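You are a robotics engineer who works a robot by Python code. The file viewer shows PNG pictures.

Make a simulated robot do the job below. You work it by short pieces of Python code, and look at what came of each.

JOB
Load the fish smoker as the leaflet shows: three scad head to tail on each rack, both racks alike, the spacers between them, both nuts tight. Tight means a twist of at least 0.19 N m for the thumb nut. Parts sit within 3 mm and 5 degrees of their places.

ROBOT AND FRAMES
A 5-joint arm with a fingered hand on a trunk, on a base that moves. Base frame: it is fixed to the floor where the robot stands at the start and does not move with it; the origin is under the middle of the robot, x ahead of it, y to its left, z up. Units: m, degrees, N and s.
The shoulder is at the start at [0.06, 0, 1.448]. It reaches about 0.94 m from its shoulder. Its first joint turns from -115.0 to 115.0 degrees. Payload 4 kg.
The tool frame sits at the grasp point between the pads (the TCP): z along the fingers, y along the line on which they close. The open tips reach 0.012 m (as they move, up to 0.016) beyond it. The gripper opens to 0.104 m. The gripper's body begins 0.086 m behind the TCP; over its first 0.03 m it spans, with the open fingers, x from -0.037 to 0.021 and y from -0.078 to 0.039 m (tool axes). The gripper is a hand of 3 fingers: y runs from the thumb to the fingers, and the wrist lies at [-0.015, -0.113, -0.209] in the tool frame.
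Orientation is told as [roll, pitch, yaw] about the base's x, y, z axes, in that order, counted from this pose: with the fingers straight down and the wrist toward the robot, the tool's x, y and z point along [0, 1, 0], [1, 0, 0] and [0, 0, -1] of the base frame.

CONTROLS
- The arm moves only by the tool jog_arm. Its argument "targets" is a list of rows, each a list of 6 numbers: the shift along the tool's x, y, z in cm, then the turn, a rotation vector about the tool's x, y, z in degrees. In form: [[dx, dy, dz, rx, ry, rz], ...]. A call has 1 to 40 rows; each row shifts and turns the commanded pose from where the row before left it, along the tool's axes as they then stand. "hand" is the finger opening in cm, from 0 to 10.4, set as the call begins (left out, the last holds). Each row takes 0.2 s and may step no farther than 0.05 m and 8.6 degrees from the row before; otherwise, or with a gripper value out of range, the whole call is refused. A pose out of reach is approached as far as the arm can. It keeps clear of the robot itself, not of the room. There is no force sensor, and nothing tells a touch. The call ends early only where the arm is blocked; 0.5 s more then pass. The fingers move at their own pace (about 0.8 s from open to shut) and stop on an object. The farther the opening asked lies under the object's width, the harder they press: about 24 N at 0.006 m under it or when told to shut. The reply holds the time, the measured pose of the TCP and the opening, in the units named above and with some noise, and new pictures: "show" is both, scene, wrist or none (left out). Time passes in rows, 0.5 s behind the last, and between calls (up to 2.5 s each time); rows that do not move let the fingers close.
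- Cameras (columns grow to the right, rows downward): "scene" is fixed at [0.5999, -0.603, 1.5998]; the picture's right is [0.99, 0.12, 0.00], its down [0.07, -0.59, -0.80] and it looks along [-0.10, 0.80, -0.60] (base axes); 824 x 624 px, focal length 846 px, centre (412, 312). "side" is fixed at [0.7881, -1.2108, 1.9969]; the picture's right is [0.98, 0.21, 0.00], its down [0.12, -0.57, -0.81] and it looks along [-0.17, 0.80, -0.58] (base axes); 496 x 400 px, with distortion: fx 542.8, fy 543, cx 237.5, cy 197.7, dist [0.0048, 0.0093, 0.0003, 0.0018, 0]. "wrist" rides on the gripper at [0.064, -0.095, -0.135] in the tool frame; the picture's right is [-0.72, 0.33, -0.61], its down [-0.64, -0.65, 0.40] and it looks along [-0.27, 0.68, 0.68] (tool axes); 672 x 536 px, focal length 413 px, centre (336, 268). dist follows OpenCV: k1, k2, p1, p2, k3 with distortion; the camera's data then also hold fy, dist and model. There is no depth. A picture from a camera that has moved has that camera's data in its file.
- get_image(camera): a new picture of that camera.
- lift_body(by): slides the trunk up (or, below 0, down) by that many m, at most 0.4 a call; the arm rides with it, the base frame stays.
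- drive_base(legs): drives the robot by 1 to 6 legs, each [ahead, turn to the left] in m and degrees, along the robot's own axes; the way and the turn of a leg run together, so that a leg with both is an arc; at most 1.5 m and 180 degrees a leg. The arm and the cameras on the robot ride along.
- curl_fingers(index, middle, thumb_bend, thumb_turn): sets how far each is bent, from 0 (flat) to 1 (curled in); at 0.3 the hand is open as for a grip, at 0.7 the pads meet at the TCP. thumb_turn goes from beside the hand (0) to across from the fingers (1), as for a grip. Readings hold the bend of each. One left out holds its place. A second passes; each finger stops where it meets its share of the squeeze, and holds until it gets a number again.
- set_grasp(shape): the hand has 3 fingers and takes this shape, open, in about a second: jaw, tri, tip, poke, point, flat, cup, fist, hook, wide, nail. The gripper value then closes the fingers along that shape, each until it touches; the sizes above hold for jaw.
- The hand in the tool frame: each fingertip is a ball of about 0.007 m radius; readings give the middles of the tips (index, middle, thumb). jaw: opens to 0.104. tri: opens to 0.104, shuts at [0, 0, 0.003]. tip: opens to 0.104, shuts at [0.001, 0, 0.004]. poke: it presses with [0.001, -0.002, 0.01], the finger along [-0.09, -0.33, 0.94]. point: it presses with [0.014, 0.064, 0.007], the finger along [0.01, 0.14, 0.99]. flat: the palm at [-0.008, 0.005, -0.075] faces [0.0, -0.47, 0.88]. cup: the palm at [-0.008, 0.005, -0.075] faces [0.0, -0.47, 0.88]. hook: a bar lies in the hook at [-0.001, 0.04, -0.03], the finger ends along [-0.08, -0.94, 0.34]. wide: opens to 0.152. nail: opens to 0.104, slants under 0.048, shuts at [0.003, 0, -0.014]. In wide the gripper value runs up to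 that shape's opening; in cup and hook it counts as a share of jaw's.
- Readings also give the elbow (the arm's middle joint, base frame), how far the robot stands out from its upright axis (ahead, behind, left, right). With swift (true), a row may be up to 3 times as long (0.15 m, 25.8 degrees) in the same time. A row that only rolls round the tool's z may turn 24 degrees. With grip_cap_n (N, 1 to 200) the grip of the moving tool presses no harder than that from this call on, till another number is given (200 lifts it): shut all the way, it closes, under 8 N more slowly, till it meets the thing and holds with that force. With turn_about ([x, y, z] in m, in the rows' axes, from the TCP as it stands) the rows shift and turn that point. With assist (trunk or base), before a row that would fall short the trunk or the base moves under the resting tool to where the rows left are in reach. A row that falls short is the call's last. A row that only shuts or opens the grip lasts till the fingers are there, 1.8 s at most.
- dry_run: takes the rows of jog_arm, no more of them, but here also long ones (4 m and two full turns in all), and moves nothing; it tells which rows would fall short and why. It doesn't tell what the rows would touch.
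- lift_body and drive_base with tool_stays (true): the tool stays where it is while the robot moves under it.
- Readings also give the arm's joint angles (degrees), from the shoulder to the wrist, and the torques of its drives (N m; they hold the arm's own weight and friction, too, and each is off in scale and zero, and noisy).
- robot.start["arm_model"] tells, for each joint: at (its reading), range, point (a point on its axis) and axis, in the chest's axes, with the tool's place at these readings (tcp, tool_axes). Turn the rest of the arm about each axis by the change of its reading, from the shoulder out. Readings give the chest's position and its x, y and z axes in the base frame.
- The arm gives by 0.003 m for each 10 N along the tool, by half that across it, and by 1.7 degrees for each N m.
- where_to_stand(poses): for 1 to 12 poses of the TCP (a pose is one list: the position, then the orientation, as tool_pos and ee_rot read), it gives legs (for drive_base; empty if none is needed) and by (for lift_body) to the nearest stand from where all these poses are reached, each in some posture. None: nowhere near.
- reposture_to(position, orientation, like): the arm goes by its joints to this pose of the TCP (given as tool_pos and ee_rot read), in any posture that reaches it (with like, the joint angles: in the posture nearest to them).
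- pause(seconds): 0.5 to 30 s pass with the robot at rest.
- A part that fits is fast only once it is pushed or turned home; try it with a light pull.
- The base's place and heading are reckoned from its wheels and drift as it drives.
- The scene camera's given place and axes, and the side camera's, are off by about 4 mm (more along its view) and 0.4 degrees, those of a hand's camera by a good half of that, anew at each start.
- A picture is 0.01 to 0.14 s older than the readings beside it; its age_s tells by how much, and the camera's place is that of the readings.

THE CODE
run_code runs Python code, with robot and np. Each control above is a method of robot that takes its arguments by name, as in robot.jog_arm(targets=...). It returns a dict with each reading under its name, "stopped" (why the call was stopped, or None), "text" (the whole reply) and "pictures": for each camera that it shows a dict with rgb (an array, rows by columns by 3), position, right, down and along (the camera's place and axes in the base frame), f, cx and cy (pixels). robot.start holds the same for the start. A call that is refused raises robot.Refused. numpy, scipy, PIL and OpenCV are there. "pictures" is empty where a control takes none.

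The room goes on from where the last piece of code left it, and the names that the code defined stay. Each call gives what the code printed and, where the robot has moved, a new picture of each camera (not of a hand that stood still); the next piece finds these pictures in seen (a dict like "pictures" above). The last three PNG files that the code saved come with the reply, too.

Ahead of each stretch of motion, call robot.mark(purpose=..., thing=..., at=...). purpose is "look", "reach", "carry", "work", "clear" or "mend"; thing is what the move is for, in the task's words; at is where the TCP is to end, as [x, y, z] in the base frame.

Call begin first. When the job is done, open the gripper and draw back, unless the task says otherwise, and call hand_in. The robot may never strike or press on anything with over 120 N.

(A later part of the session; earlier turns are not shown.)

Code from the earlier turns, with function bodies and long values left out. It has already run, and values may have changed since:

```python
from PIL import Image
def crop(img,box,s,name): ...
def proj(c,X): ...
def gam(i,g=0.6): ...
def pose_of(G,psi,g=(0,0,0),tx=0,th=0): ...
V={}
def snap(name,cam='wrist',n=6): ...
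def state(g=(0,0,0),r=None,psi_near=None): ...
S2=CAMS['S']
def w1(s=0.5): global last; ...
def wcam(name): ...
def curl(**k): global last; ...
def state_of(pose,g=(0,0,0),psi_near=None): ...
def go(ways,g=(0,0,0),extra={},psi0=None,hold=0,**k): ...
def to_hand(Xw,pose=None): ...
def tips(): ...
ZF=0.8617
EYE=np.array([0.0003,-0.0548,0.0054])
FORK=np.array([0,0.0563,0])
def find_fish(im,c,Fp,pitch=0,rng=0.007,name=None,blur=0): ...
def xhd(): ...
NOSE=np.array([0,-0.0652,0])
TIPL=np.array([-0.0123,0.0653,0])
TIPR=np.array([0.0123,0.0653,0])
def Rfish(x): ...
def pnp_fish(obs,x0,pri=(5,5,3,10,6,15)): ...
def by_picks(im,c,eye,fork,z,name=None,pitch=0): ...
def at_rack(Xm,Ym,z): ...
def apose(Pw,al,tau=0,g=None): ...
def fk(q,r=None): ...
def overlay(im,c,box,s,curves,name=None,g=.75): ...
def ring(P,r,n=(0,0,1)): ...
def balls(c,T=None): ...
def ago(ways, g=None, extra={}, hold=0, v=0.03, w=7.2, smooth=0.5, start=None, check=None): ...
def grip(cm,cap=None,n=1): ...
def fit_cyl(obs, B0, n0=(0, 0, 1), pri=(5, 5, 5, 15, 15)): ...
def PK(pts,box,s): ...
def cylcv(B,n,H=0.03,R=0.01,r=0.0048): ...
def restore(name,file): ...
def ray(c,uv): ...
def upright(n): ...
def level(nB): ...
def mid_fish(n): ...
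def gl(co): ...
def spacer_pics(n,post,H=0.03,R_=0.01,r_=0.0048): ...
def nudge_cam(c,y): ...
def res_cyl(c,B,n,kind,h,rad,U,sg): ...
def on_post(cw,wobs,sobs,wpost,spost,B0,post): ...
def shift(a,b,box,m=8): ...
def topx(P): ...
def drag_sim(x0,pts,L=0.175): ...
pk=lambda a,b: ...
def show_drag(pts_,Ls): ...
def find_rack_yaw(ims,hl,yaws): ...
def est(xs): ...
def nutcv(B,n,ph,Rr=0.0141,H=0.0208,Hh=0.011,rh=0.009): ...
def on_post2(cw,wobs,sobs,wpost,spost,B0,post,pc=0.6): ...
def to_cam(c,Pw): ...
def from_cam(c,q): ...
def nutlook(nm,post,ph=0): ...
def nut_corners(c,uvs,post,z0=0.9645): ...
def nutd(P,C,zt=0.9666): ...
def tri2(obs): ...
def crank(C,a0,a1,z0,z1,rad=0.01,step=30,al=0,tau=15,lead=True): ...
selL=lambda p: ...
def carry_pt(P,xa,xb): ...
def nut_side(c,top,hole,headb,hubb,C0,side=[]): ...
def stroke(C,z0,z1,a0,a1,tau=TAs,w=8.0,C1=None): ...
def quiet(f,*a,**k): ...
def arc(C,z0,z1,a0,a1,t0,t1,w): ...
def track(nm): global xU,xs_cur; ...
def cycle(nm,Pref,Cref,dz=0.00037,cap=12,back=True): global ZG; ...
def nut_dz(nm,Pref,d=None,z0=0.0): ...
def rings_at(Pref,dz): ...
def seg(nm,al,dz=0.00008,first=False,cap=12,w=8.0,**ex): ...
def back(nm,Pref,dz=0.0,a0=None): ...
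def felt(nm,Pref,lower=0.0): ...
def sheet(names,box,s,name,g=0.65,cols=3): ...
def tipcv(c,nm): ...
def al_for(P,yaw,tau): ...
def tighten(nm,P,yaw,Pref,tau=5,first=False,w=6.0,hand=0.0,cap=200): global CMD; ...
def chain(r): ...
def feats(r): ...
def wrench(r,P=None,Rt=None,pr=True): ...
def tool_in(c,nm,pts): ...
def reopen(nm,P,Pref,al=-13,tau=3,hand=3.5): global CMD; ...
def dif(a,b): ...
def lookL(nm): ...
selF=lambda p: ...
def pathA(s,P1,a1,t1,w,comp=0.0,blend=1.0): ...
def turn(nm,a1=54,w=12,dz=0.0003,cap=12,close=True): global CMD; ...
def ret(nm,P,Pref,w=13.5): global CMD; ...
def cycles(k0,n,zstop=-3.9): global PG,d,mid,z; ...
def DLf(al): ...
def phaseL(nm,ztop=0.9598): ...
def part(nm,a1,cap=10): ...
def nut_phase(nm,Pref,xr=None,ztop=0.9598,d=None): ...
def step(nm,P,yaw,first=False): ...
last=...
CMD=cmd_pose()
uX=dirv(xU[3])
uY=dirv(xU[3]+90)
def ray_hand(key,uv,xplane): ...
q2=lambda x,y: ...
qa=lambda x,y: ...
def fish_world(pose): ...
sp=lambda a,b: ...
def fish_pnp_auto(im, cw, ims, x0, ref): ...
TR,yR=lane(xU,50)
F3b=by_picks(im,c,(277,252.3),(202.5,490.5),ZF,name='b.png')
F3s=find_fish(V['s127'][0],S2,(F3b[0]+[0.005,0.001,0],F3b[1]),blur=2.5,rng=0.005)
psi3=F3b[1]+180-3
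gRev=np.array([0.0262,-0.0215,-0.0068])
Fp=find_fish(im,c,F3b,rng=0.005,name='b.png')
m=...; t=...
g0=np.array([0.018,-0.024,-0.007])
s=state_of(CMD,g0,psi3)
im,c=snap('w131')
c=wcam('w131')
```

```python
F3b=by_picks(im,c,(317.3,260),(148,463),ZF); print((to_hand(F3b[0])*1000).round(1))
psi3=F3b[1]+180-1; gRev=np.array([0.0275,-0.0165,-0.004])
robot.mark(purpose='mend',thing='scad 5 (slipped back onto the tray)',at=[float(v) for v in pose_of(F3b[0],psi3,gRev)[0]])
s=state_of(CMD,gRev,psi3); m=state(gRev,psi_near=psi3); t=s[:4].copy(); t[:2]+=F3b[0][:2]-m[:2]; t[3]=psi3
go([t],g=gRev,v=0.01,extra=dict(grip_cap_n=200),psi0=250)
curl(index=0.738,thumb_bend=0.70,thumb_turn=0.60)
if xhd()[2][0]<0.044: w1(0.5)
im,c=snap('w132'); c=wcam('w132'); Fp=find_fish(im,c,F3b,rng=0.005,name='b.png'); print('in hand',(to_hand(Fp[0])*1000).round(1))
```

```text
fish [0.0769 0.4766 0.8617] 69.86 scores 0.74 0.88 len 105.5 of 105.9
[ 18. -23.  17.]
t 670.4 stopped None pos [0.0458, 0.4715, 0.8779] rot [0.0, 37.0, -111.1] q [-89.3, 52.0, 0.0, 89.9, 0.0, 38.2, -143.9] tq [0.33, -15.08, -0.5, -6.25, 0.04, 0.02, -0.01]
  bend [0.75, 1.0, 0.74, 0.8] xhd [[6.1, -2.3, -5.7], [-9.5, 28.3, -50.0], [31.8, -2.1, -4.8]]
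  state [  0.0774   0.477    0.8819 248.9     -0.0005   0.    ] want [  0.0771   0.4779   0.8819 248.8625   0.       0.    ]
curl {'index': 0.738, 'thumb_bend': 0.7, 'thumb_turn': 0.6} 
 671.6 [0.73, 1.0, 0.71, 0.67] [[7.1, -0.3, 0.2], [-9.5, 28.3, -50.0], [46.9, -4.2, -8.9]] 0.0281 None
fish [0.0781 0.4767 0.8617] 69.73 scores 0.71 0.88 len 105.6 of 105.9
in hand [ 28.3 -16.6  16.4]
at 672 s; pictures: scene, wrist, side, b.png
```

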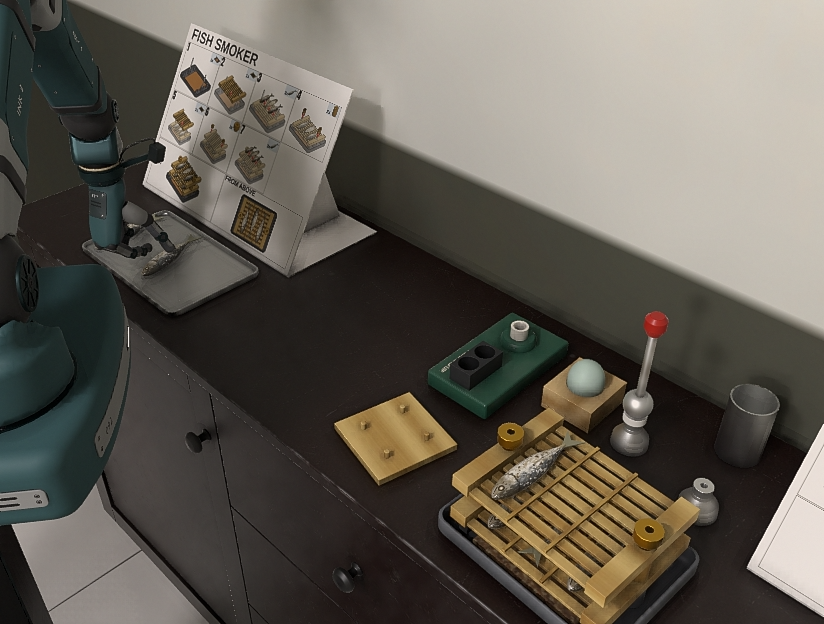

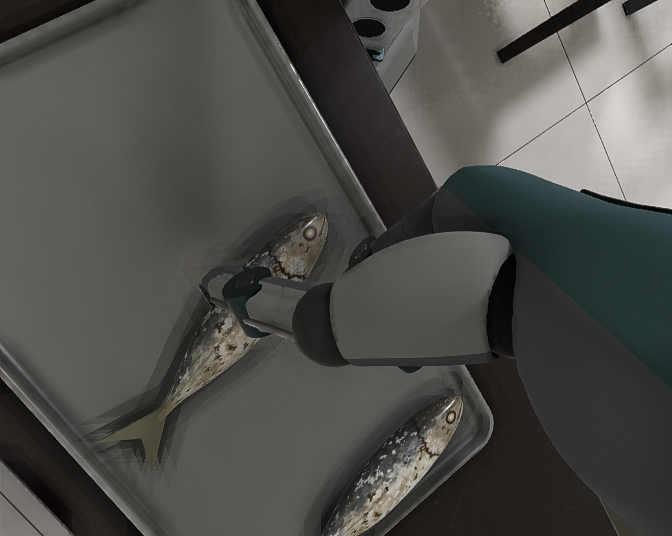

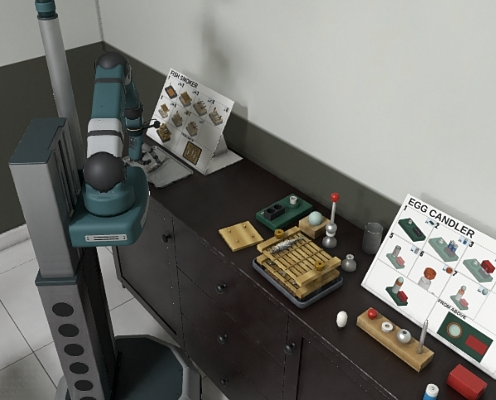

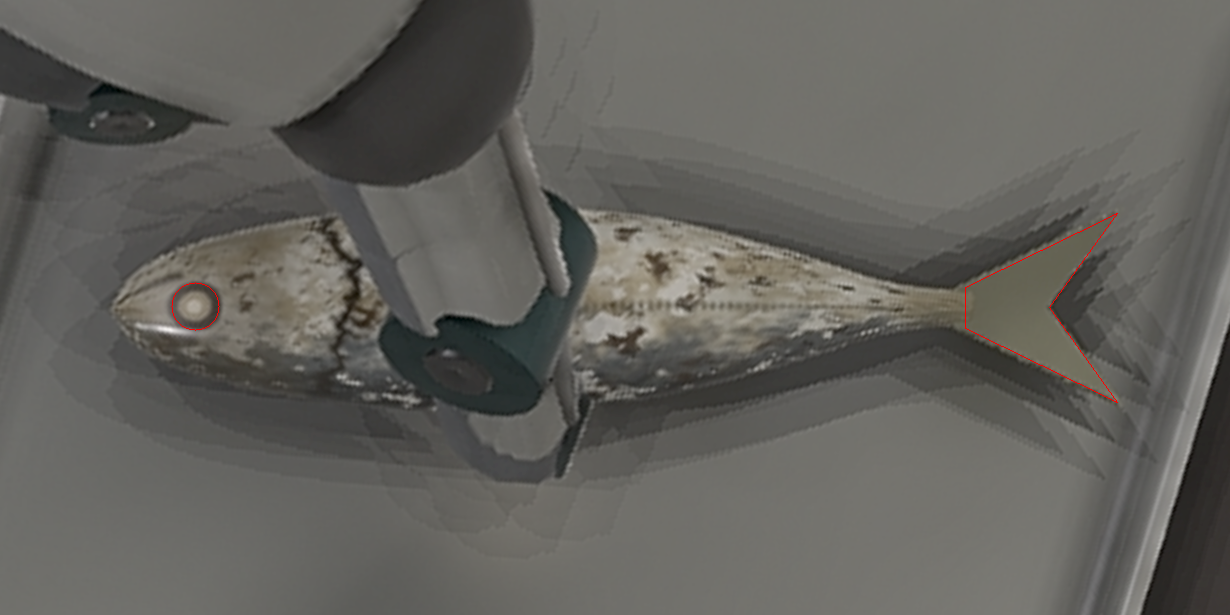

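```python
gRev=np.array([0.0275,-0.0165,-0.0032])
s=state_of(CMD,gRev,psi3); m=state(gRev,psi_near=psi3); t=s[:4].copy(); t[:2]+=Fp[0][:2]-m[:2]; t[2]=ZF
go([t],g=gRev,v=0.007,extra=dict(grip_cap_n=10))
im,c=snap('w133'); c=wcam('w133'); Fq=find_fish(im,c,Fp,rng=0.005); print('in hand',(to_hand(Fq[0])*1000).round(1),'moved',((Fq[0]-Fp[0])*1000).round(1))
curl(thumb_bend=0.78,thumb_turn=0.66); print(last['tool_pos'],last['joint torques'])
im,c=snap('w134'); c=wcam('w134'); snap('s134','scene',8)
Fq=find_fish(im,c,Fq,rng=0.007); print('in hand',(to_hand(Fq[0])*1000).round(1),Fq[1]+180-psi3)
crop(gam(V['s134'][0]),(100,200,220,300),9,'b.png'); crop(gam(im,.6),(70,186,400,536),3.2,'a.png')
```

```text
t 672.7 stopped None pos [0.0452, 0.4724, 0.8595] rot [0.0, 37.0, -111.1] q [-89.3, 54.4, 0.0, 89.0, 0.0, 36.6, -144.0] tq [0.4, -14.23, -0.5, -5.98, 0.07, -0.08, -0.11]
  bend [0.73, 1.0, 0.74, 0.68] xhd [[4.5, 0.8, -1.9], [-9.5, 28.3, -50.0], [49.9, -4.1, -10.6]]
  state [  0.0768   0.4779   0.8627 248.9     -0.0005   0.    ] want [  0.0779   0.4777   0.8617 248.8625   0.       0.    ]
fish [0.0774 0.4777 0.8617] 69.84 scores 0.7 0.89 len 105.6 of 105.9
in hand [ 28.1 -16.5  -2.2] moved [-0.8  1.   0. ]
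curl {'thumb_bend': 0.78, 'thumb_turn': 0.66} 
 674.0 [0.73, 1.0, 0.77, 0.7] [[5.4, 0.0, -1.7], [-9.5, 28.3, -50.0], [46.0, -2.8, -8.6]] 0.0276 None
[0.0453, 0.4728, 0.8596] [0.23, -14.01, -0.56, -4.71, 0.06, 0.15, -0.07]
fish [0.0721 0.4787 0.8617] 72.2 scores 0.69 0.87 len 105.7 of 105.9
in hand [ 22.9 -15.2  -2. ] 3.3418483691219762
at 674 s; pictures: scene, wrist, side, b.png, a.png
```

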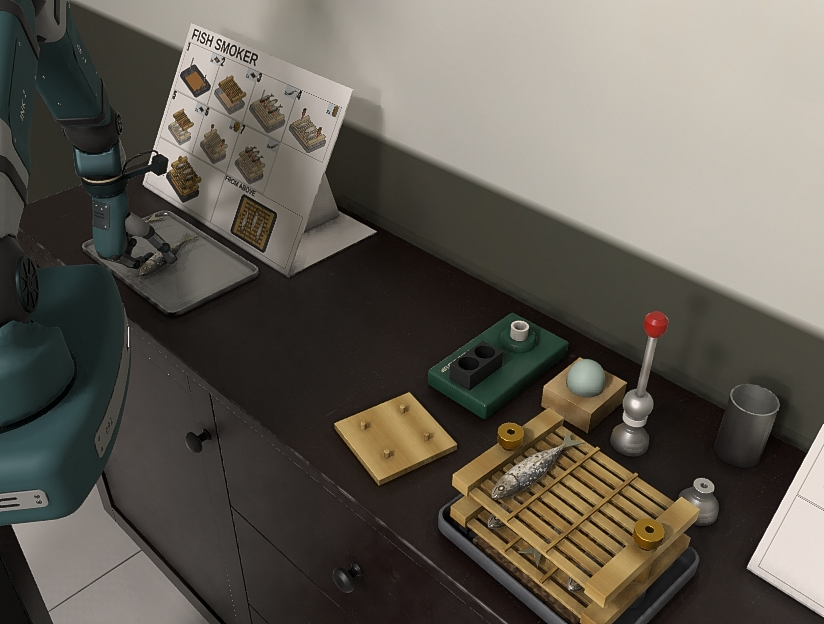

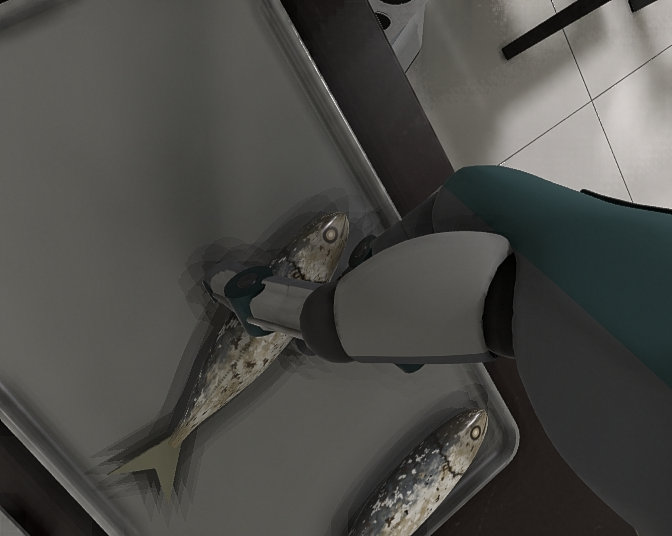

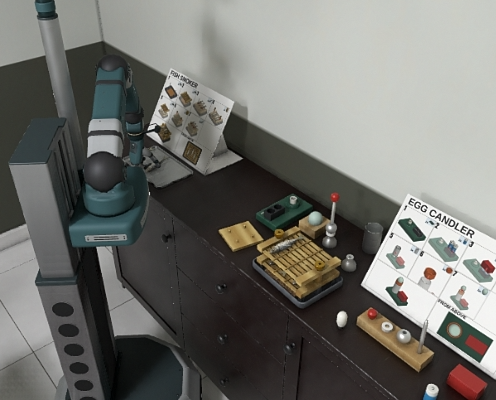

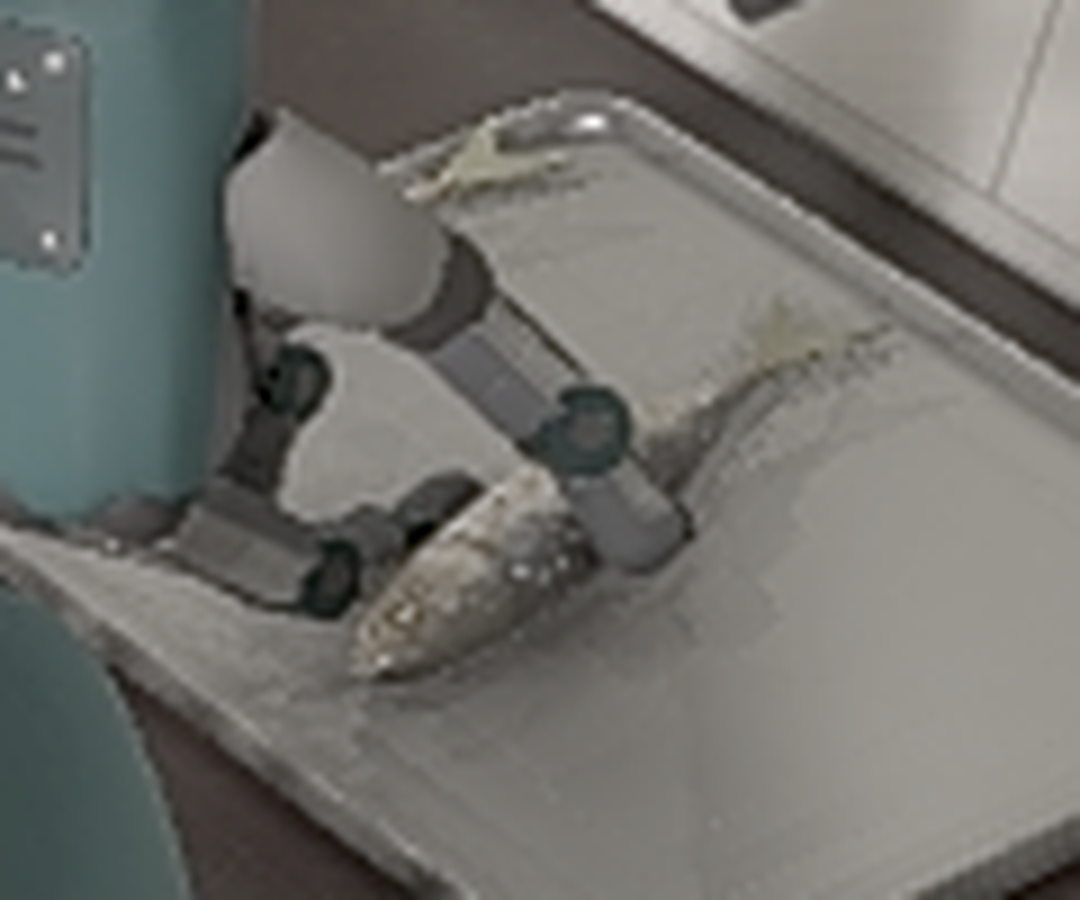

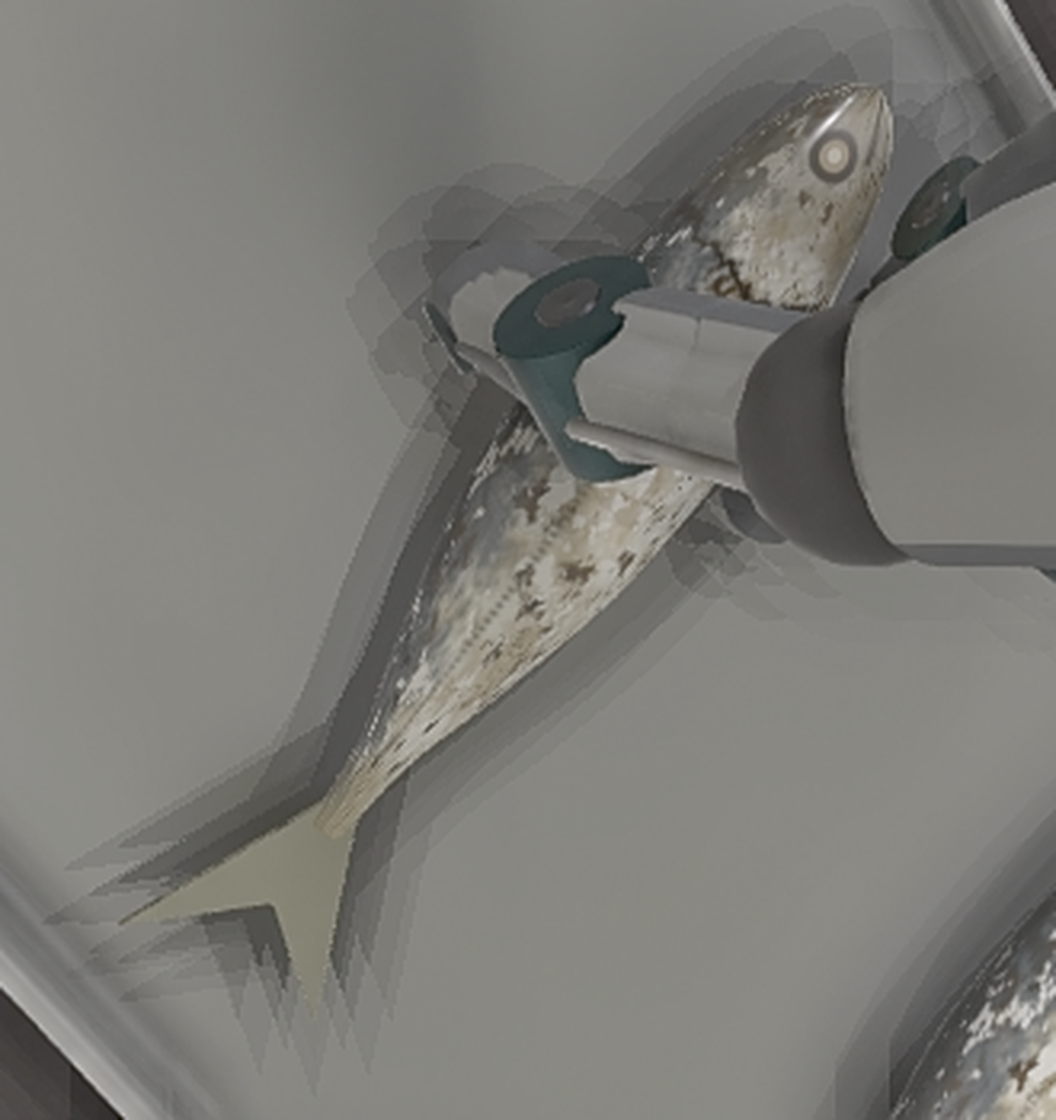

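```python
ims=V['s134'][0]; q2=lambda x,y:np.array([100+x/9,200+y/9]); qa=lambda x,y:np.array([70+x/3.2,186+y/3.2])
cc=dict(c); cc['position']=np.array(c['position'])+np.r_[(F3s[0]-F3b[0])[:2]*0+[0.0053,0.0011],0]
obs=[(cc,EYE,qa(833,157),.5),(cc,FORK,qa(273,905),.6),(cc,TIPR,qa(120,922),1),(cc,TIPL,qa(312,1008),1),(cc,NOSE,qa(882,92),1),(S2,EYE,q2(402,612),.4),(S2,TIPR,q2(890,325),1),(S2,TIPL,q2(785,298),1)]
x9=pnp_fish(obs,np.r_[Fq[0]+[0.0053,0.0011,0],Fq[1],0,0]); print(x9.round(4))
Rf=Rfish(x9)
for nm,a,b in (('thumb tip',qa(490,300),q2(645,530)),('thumb ip',qa(590,375),q2(575,430)),('thumb mp',qa(830,430),q2(440,300)),('index tip',qa(760,500),q2(455,505))):
    P=tri2([(cc,a),(S2,b)]); print(nm,((P-x9[:3])@Rf*1000).round(1),'res',(np.array(proj(cc,P))-a).round(1),(np.array(proj(S2,P))-b).round(1),'hand',(to_hand(P-[0.0053,0.0011,0])*1000).round(1))
print(((tips()+[0.0053,0.0011,0]-x9[:3])@Rf*1000).round(1))
```

```text
res [ 1.3  0.5 -1.3 -1.1  1.3  0.5  0.4  1.2 -1.  -0.9  2.1  0.2 -0.3  0.  -0.7  0.3]
[ 0.0776  0.4799  0.8619 72.2955 -0.2717 -2.788 ]
thumb tip [ 22.8 -16.2   5.5] res [ 2.2 -0.2] [ 0.5 -0.1] hand [46.5 -0.6 -9. ]
thumb ip [ 12.6 -16.9  23.9] res [ 1.8 -0.1] [ 0.4 -0. ] hand [ 35.5   0.7 -26.9]
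thumb mp [ -1.  -26.9  52.3] res [2.2 0.1] [0.4 0.1] hand [ 21.1  11.2 -54.6]
index tip [-21.1 -14.8  -0.2] res [2.7 0. ] [0.7 0.1] hand [ 2.9  0.7 -1.1]
[[-18.5 -14.3   0.3]
 [-32.7 -42.   49.1]
 [ 22.4 -14.    5.2]]
at 674 s; pictures: none, as the robot has not moved
```

```python
robot.mark(purpose='carry',thing='scad 5 to the right lane of the upper rack',at=[float(v) for v in TR+0.02*(-uX)-0.015*uY])
g0=np.array([0.023,-0.015,-0.002]); s=state_of(CMD,g0,psi3)
go([[s[0],s[1],s[2]+0.006,s[3]],[s[0],s[1],s[2]+0.018,s[3]]],g=g0,v=0.004)
im,c=snap('w135'); c=wcam('w135'); snap('s135','scene',8)
crop(gam(V['s135'][0]),(100,200,220,300),9,'b.png'); crop(gam(im,.6),(70,186,400,536),3.2,'a.png')
```

```text
t 675.3 stopped None pos [0.0468, 0.4716, 0.8773] rot [0.0, 37.0, -111.0] q [-89.2, 52.1, 0.0, 89.9, 0.0, 37.9, -144.0] tq [0.13, -14.81, -0.61, -6.47, 0.01, 0.21, 0.01]
  bend [0.73, 1.0, 0.8, 0.71] xhd [[5.6, -0.3, 0.4], [-9.5, 28.3, -50.0], [43.1, 0.8, -6.7]]
  state [  0.0736   0.4774   0.8793 249.      -0.0005   0.    ] want [  0.0732   0.4779   0.8785 248.8625   0.       0.    ]
at 675 s; pictures: scene, wrist, side, b.png, a.png
```

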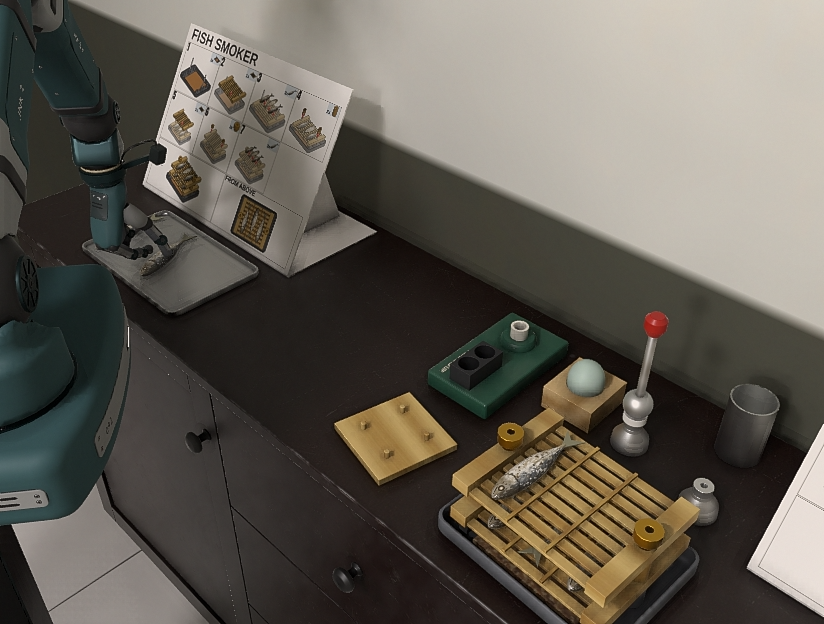

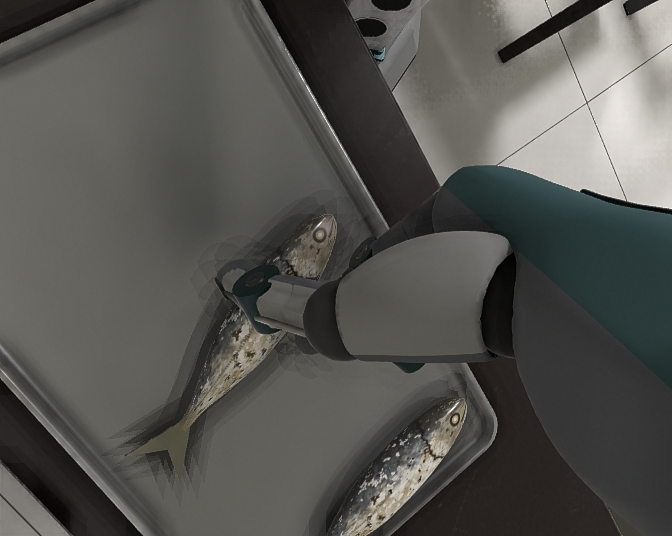

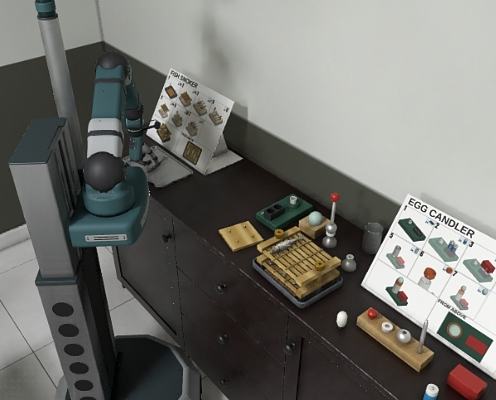

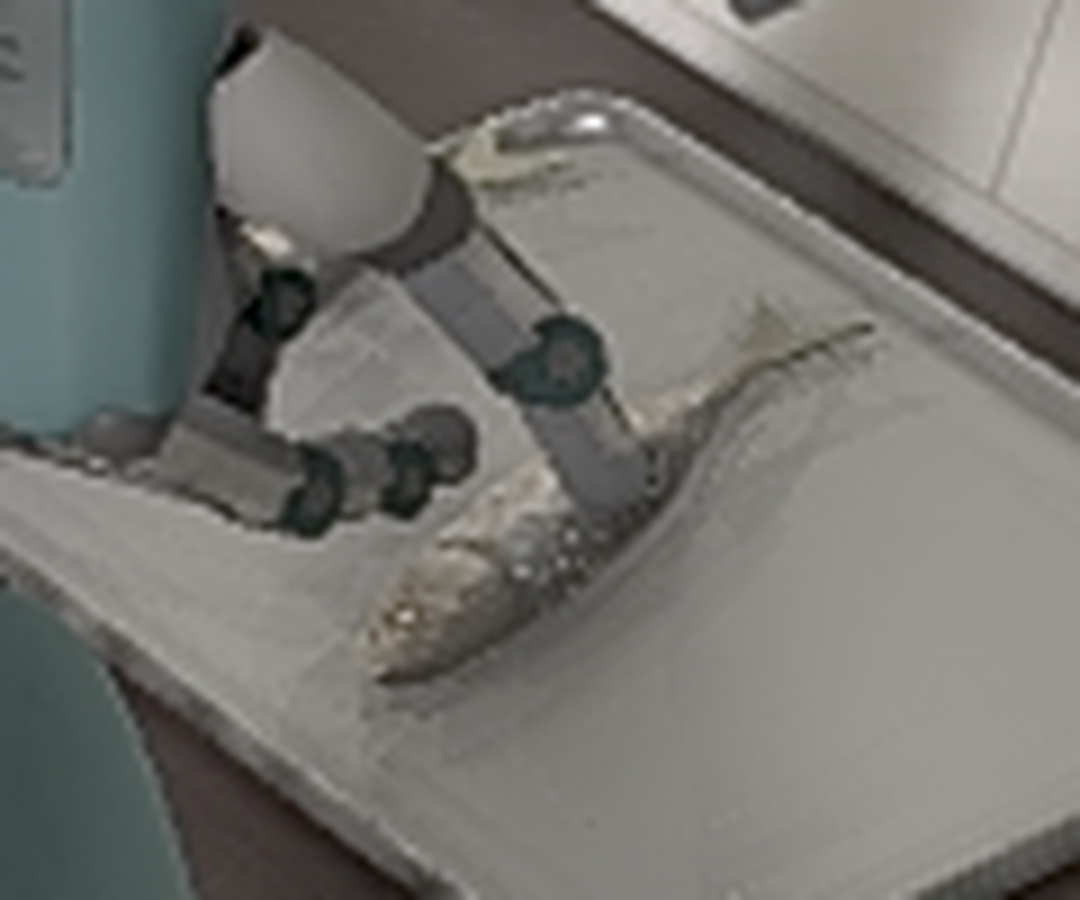

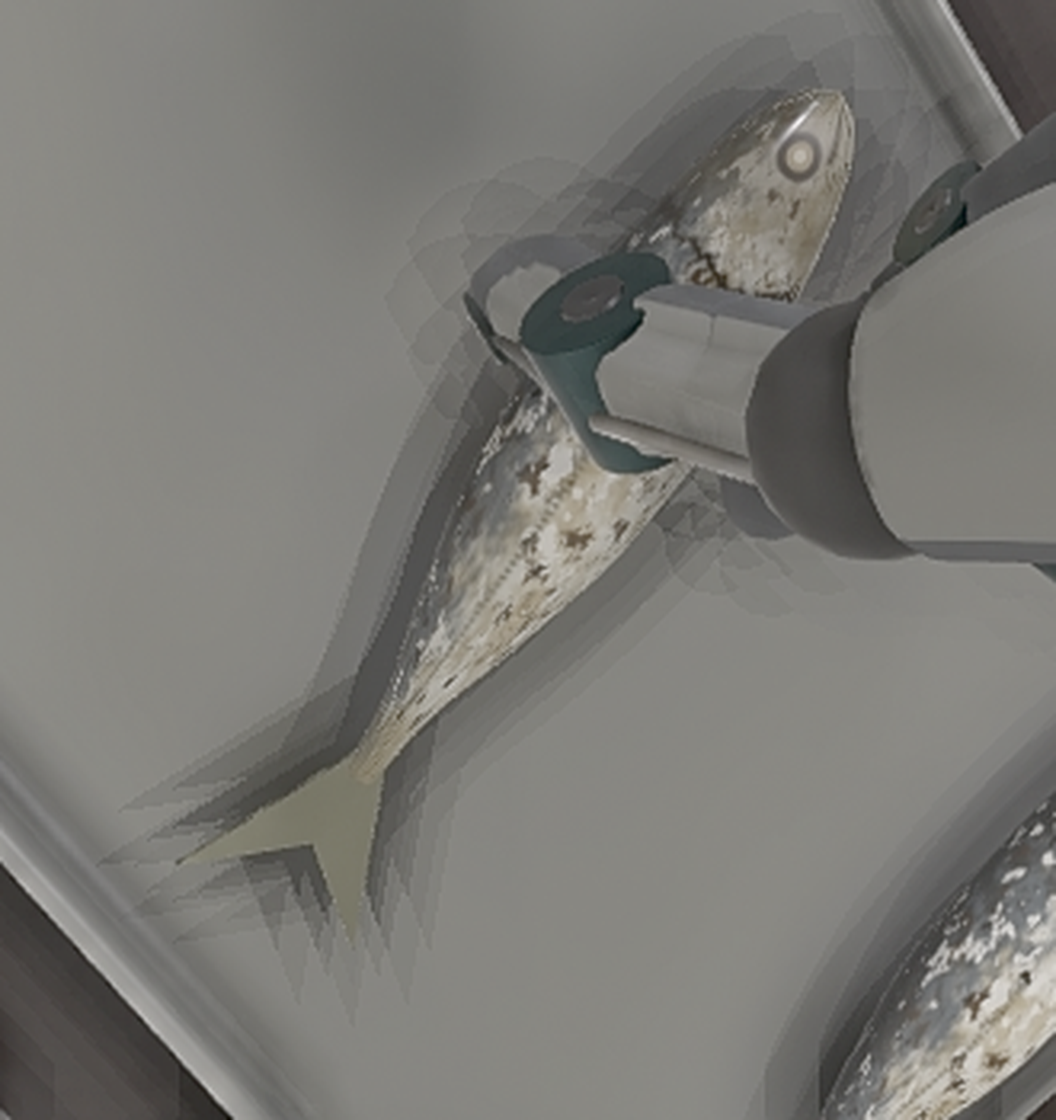

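```python
def show_pair(w,s,name,box=(150,190,400,536)):
    p=V[w][2][0]; u,v=proj(S2,p); b=(int(u-45),int(v-50),int(u+55),int(v+30))
    A=Image.fromarray(np.uint8(gam(V[w][0],.6))).crop(box); A=A.resize((int(A.width*2.4),int(A.height*2.4)),Image.LANCZOS)
    B=Image.fromarray(np.uint8(gam(V[s][0],.6))).crop(b); B=B.resize((B.width*10,B.height*10),Image.LANCZOS)
    O=Image.new('RGB',(A.width+B.width,max(A.height,B.height))); O.paste(A,(0,0)); O.paste(B,(A.width,0)); O.save(name); print(w,b,A.width)
show_pair('w126','s126','a.png'); show_pair('w130','s130','b.png'); show_pair('w51','s51','c.png')
```

```text
w126 (103, 211, 203, 291) 600
w130 (103, 212, 203, 292) 600
w51 (540, 486, 640, 566) 600
at 675 s; pictures: a.png, b.png, c.png
```

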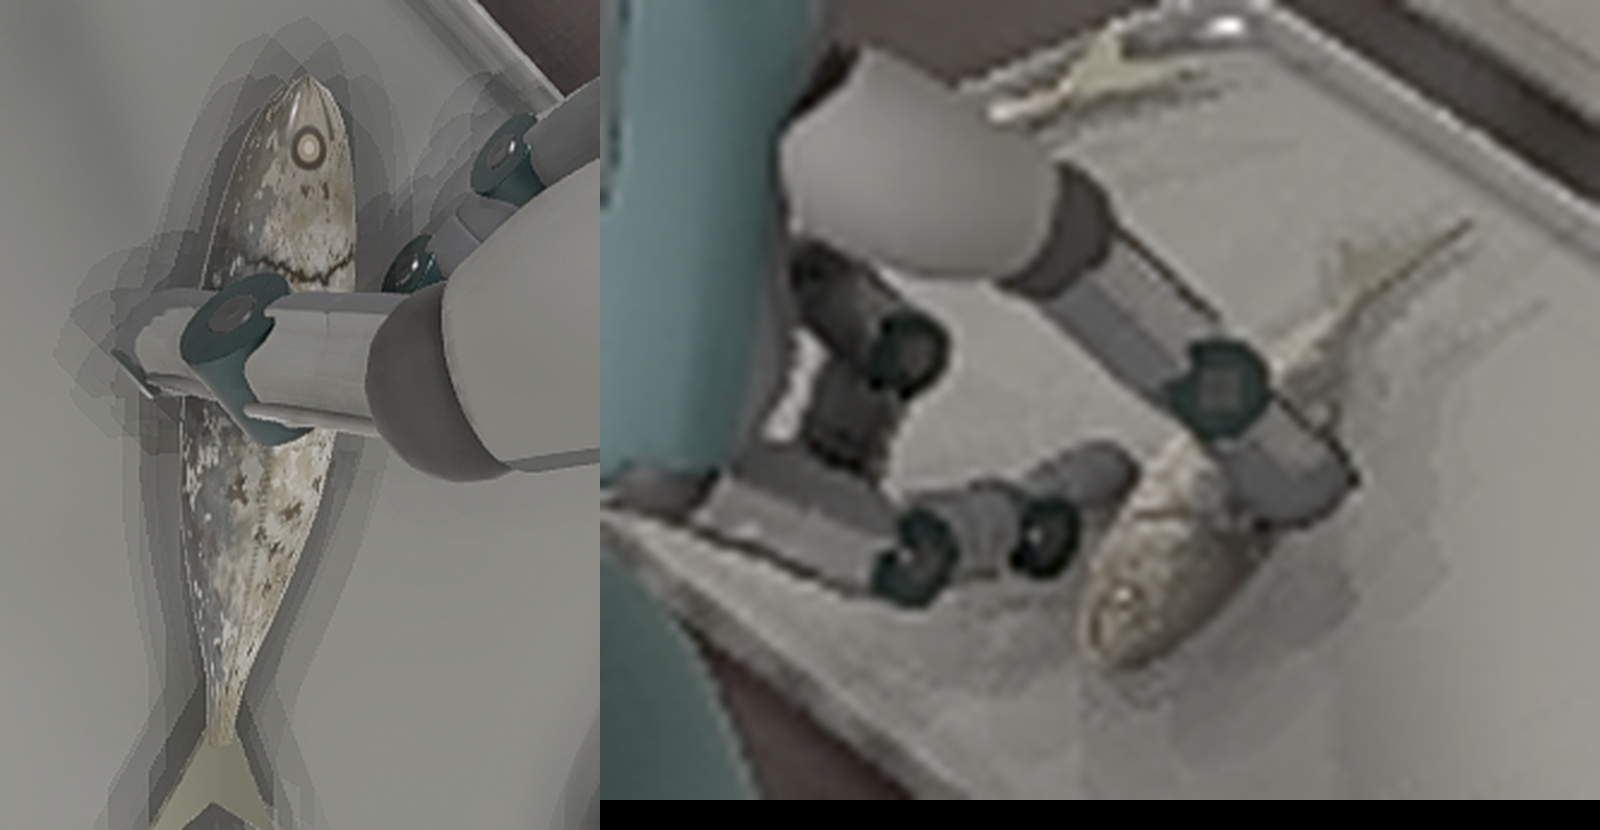

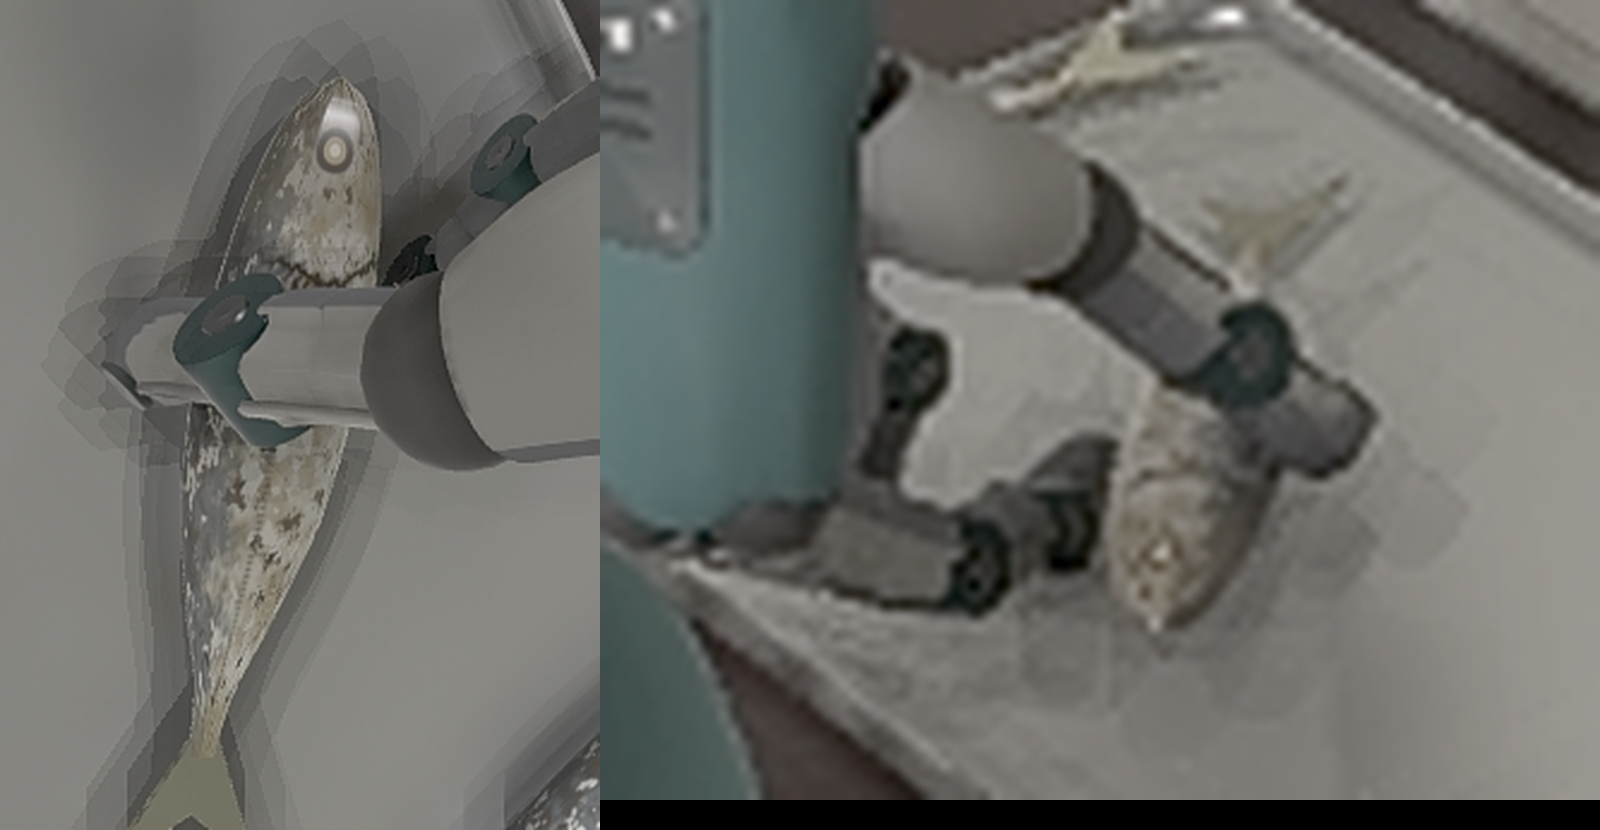

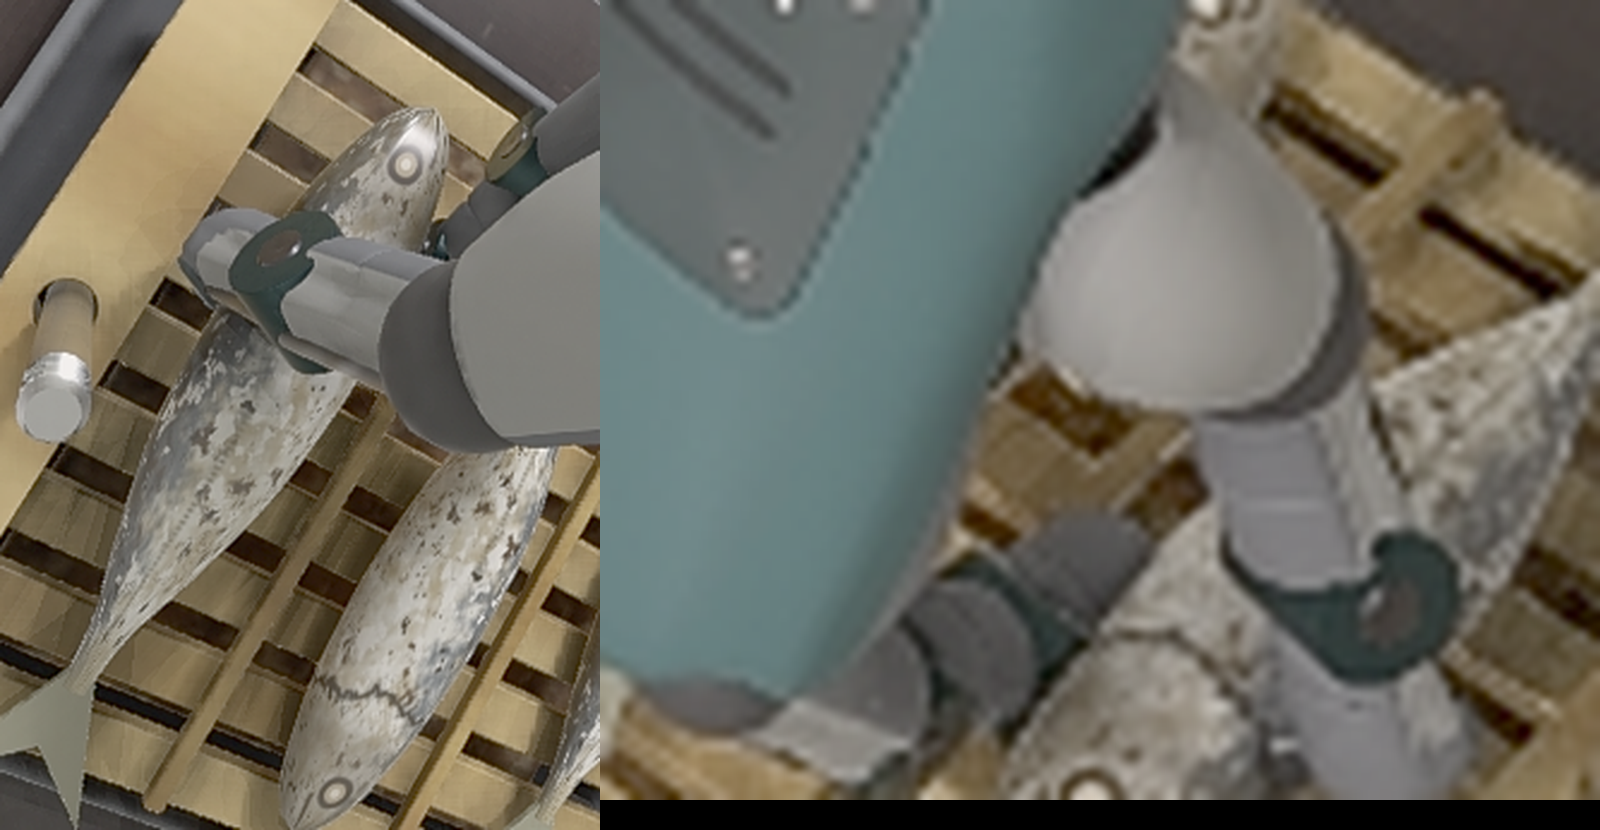

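```python
c=wcam('w135'); im=V['w135'][0]
F3b=find_fish(im,c,Fq,rng=0.007); print((to_hand(F3b[0])*1000).round(1))
psi3=F3b[1]+180-1; gM=np.array([0.0098,-0.0305,0.0015])
robot.mark(purpose='mend',thing='scad 5 (slipped back onto the tray)',at=[float(v) for v in pose_of(F3b[0],psi3,gM)[0]])
s=state_of(CMD,gM,psi3); m=state(gM,psi_near=psi3); t=s[:4].copy(); t[:2]+=F3b[0][:2]-m[:2]; t[3]=psi3; t[2]+=0.009
go([[*(s[:2]+(t[:2]-s[:2])*0.3),t[2]-0.002,s[3]],t],g=gM,v=0.01,extra=dict(grip_cap_n=200),psi0=250)
curl(index=1.0,middle=0.72,thumb_bend=0.75,thumb_turn=0.76)
if xhd()[1][2]<-0.003 or xhd()[0][2]>-0.04: w1(0.6)
im,c=snap('w136'); c=wcam('w136'); snap('s136','scene',8); Fp=find_fish(im,c,F3b,rng=0.005,name='a.png'); print('in hand',(to_hand(Fp[0])*1000).round(1))
crop(gam(V['s136'][0]),(100,200,220,300),9,'b.png')
```

```text
fish [0.0713 0.4777 0.8617] 73.78 scores 0.7 0.88 len 105.6 of 105.9
[ 20.7 -14.5  15.6]
t 676.5 stopped None pos [0.0526, 0.4514, 0.8865] rot [-0.1, 37.1, -107.5] q [-89.0, 48.1, 0.0, 96.2, 0.0, 35.6, -147.9] tq [0.05, -13.92, -0.58, -6.45, 0.09, 0.16, -0.05]
  bend [0.73, 1.0, 0.83, 0.78] xhd [[5.6, -0.3, 0.4], [-9.5, 28.3, -50.0], [38.1, 9.2, -2.9]]
  state [  0.0711   0.4776   0.885  252.5603   0.0995  -0.0798] want [  0.0709   0.4783   0.884  252.781    0.       0.    ]
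curl {'index': 1.0, 'middle': 0.72, 'thumb_bend': 0.75, 'thumb_turn': 0.76} 
 677.8 [0.8, 0.86, 0.81, 0.87] [[3.5, -3.0, -19.9], [-8.7, 15.3, -30.0], [29.1, 2.2, -3.1]] 0.0157 None
678.4 [0.84, 0.82, 0.79, 0.87] [[4.2, -0.6, -27.8], [-9.3, 8.8, -22.7], [28.9, 1.1, -2.9]] 0.021
fish [0.0714 0.4764 0.8617] 73.8 scores 0.77 0.87 len 105.1 of 105.9
in hand [ 10.5 -29.3  24.7]
at 678 s; pictures: scene, wrist, side, a.png, b.png
```

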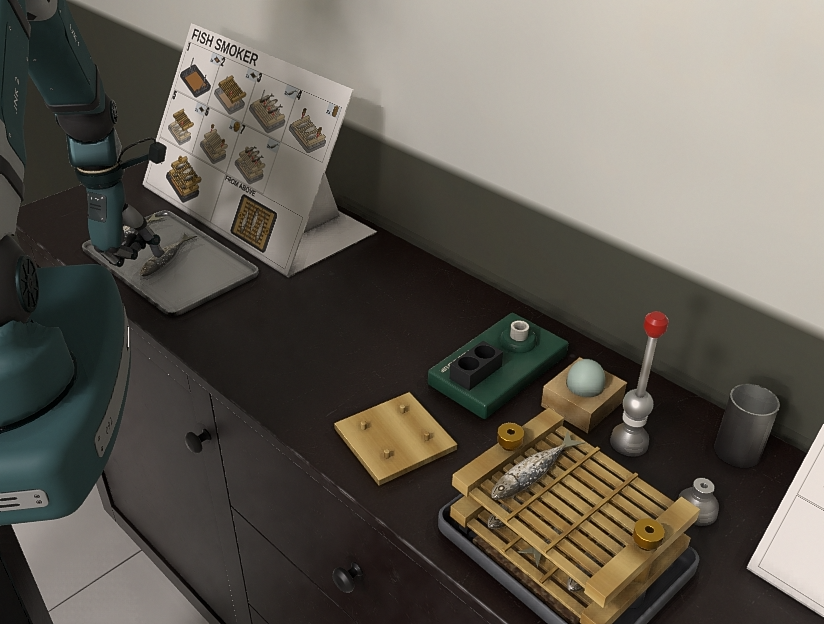

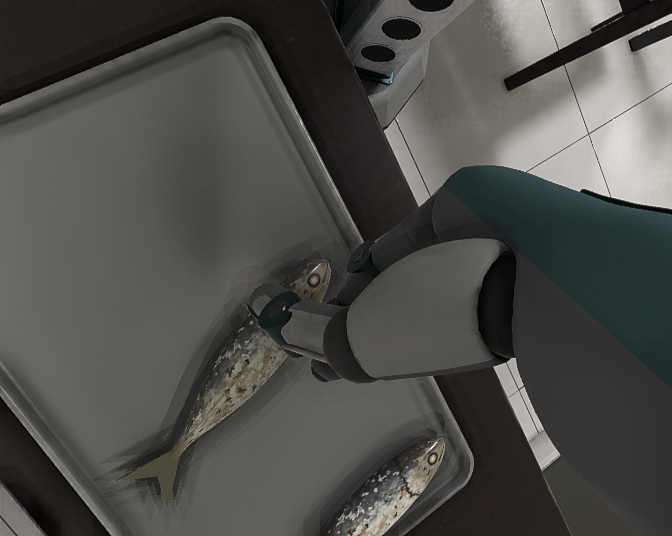

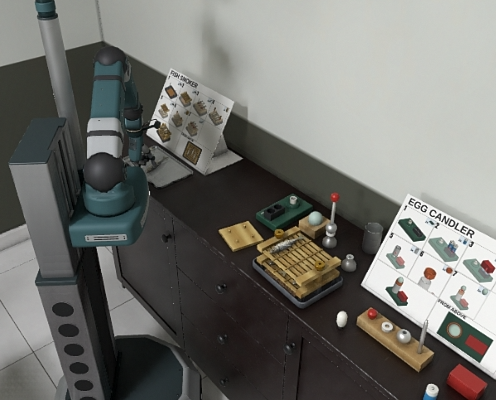

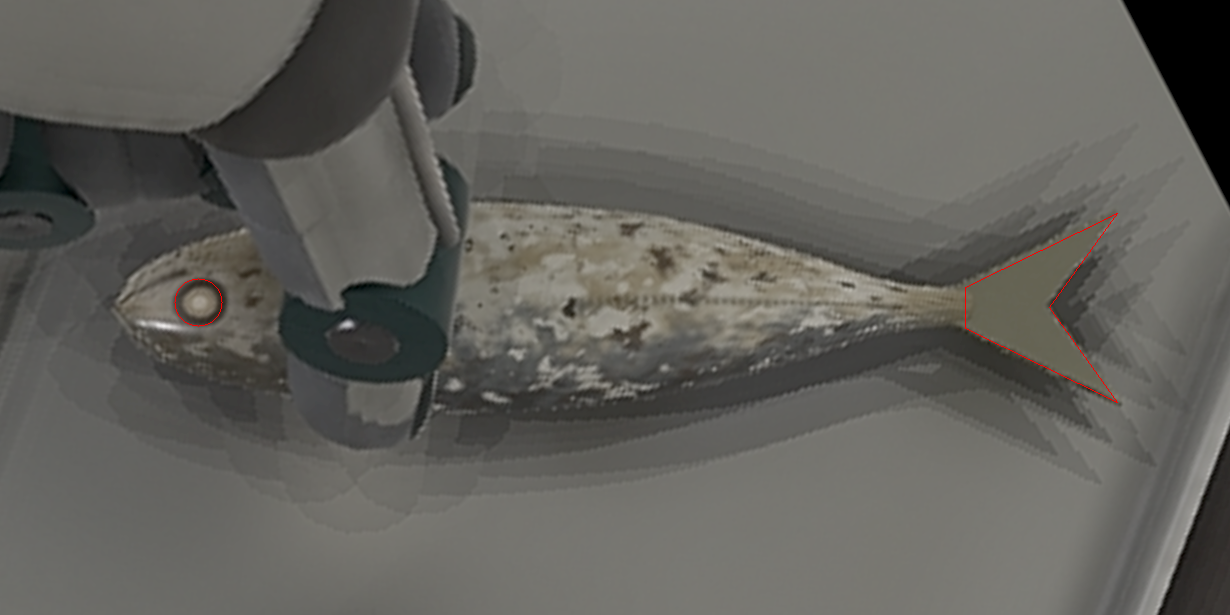

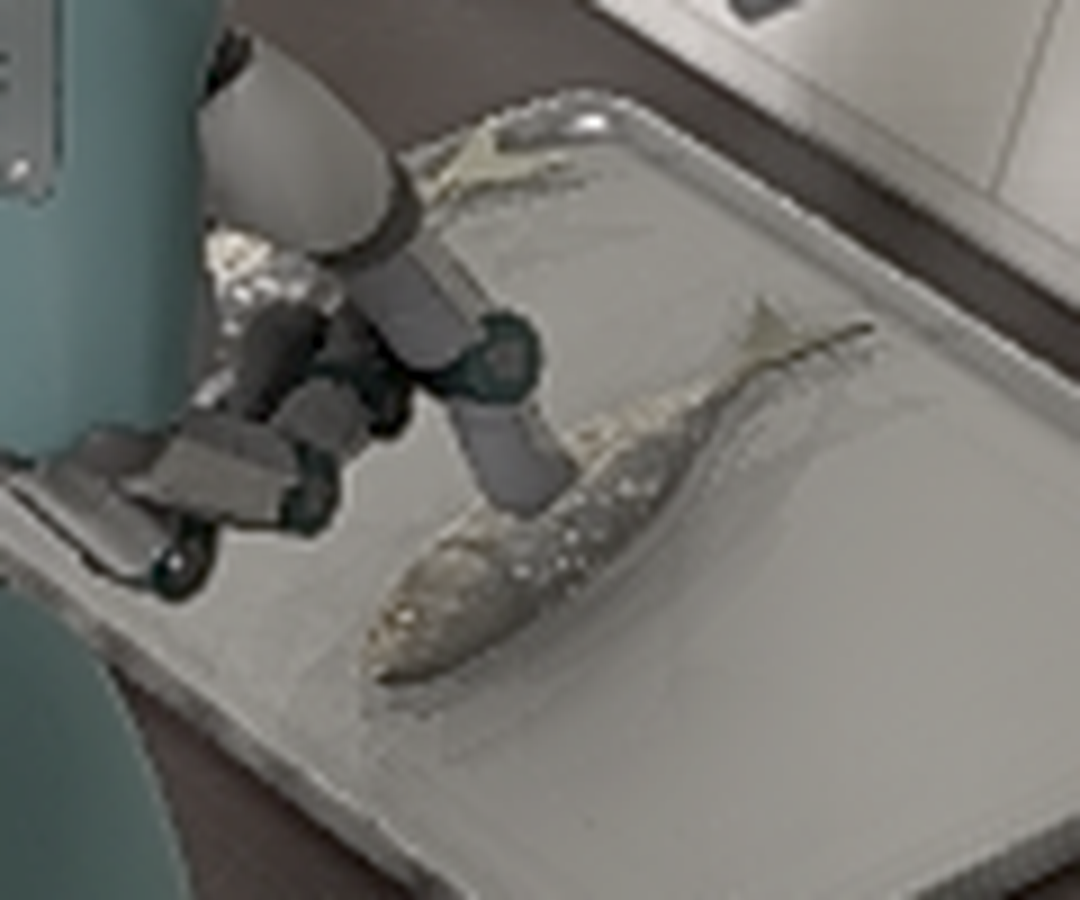

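```python
curl(thumb_bend=0.71,thumb_turn=0.75)
if xhd()[1][2]<-0.002 or xhd()[0][2]>-0.04: w1(1.0)
im,c=snap('w137'); c=wcam('w137'); snap('s137','scene',8)
crop(gam(V['s137'][0],.6),(90,200,210,300),10,'b.png'); crop(gam(im,.55),(230,200,450,420),5,'a.png')
```

```text
curl {'thumb_bend': 0.71, 'thumb_turn': 0.75} 
 679.7 [0.91, 0.74, 0.7, 0.81] [[4.2, 9.6, -41.3], [-9.5, 1.2, -2.2], [31.2, -6.2, -5.2]] 0.0339 None
680.7 [0.96, 0.72, 0.7, 0.81] [[4.2, 21.9, -48.4], [-11.5, 1.1, 1.4], [31.2, -6.2, -5.2]] 0.0433
at 681 s; pictures: scene, wrist, side, b.png, a.png
```

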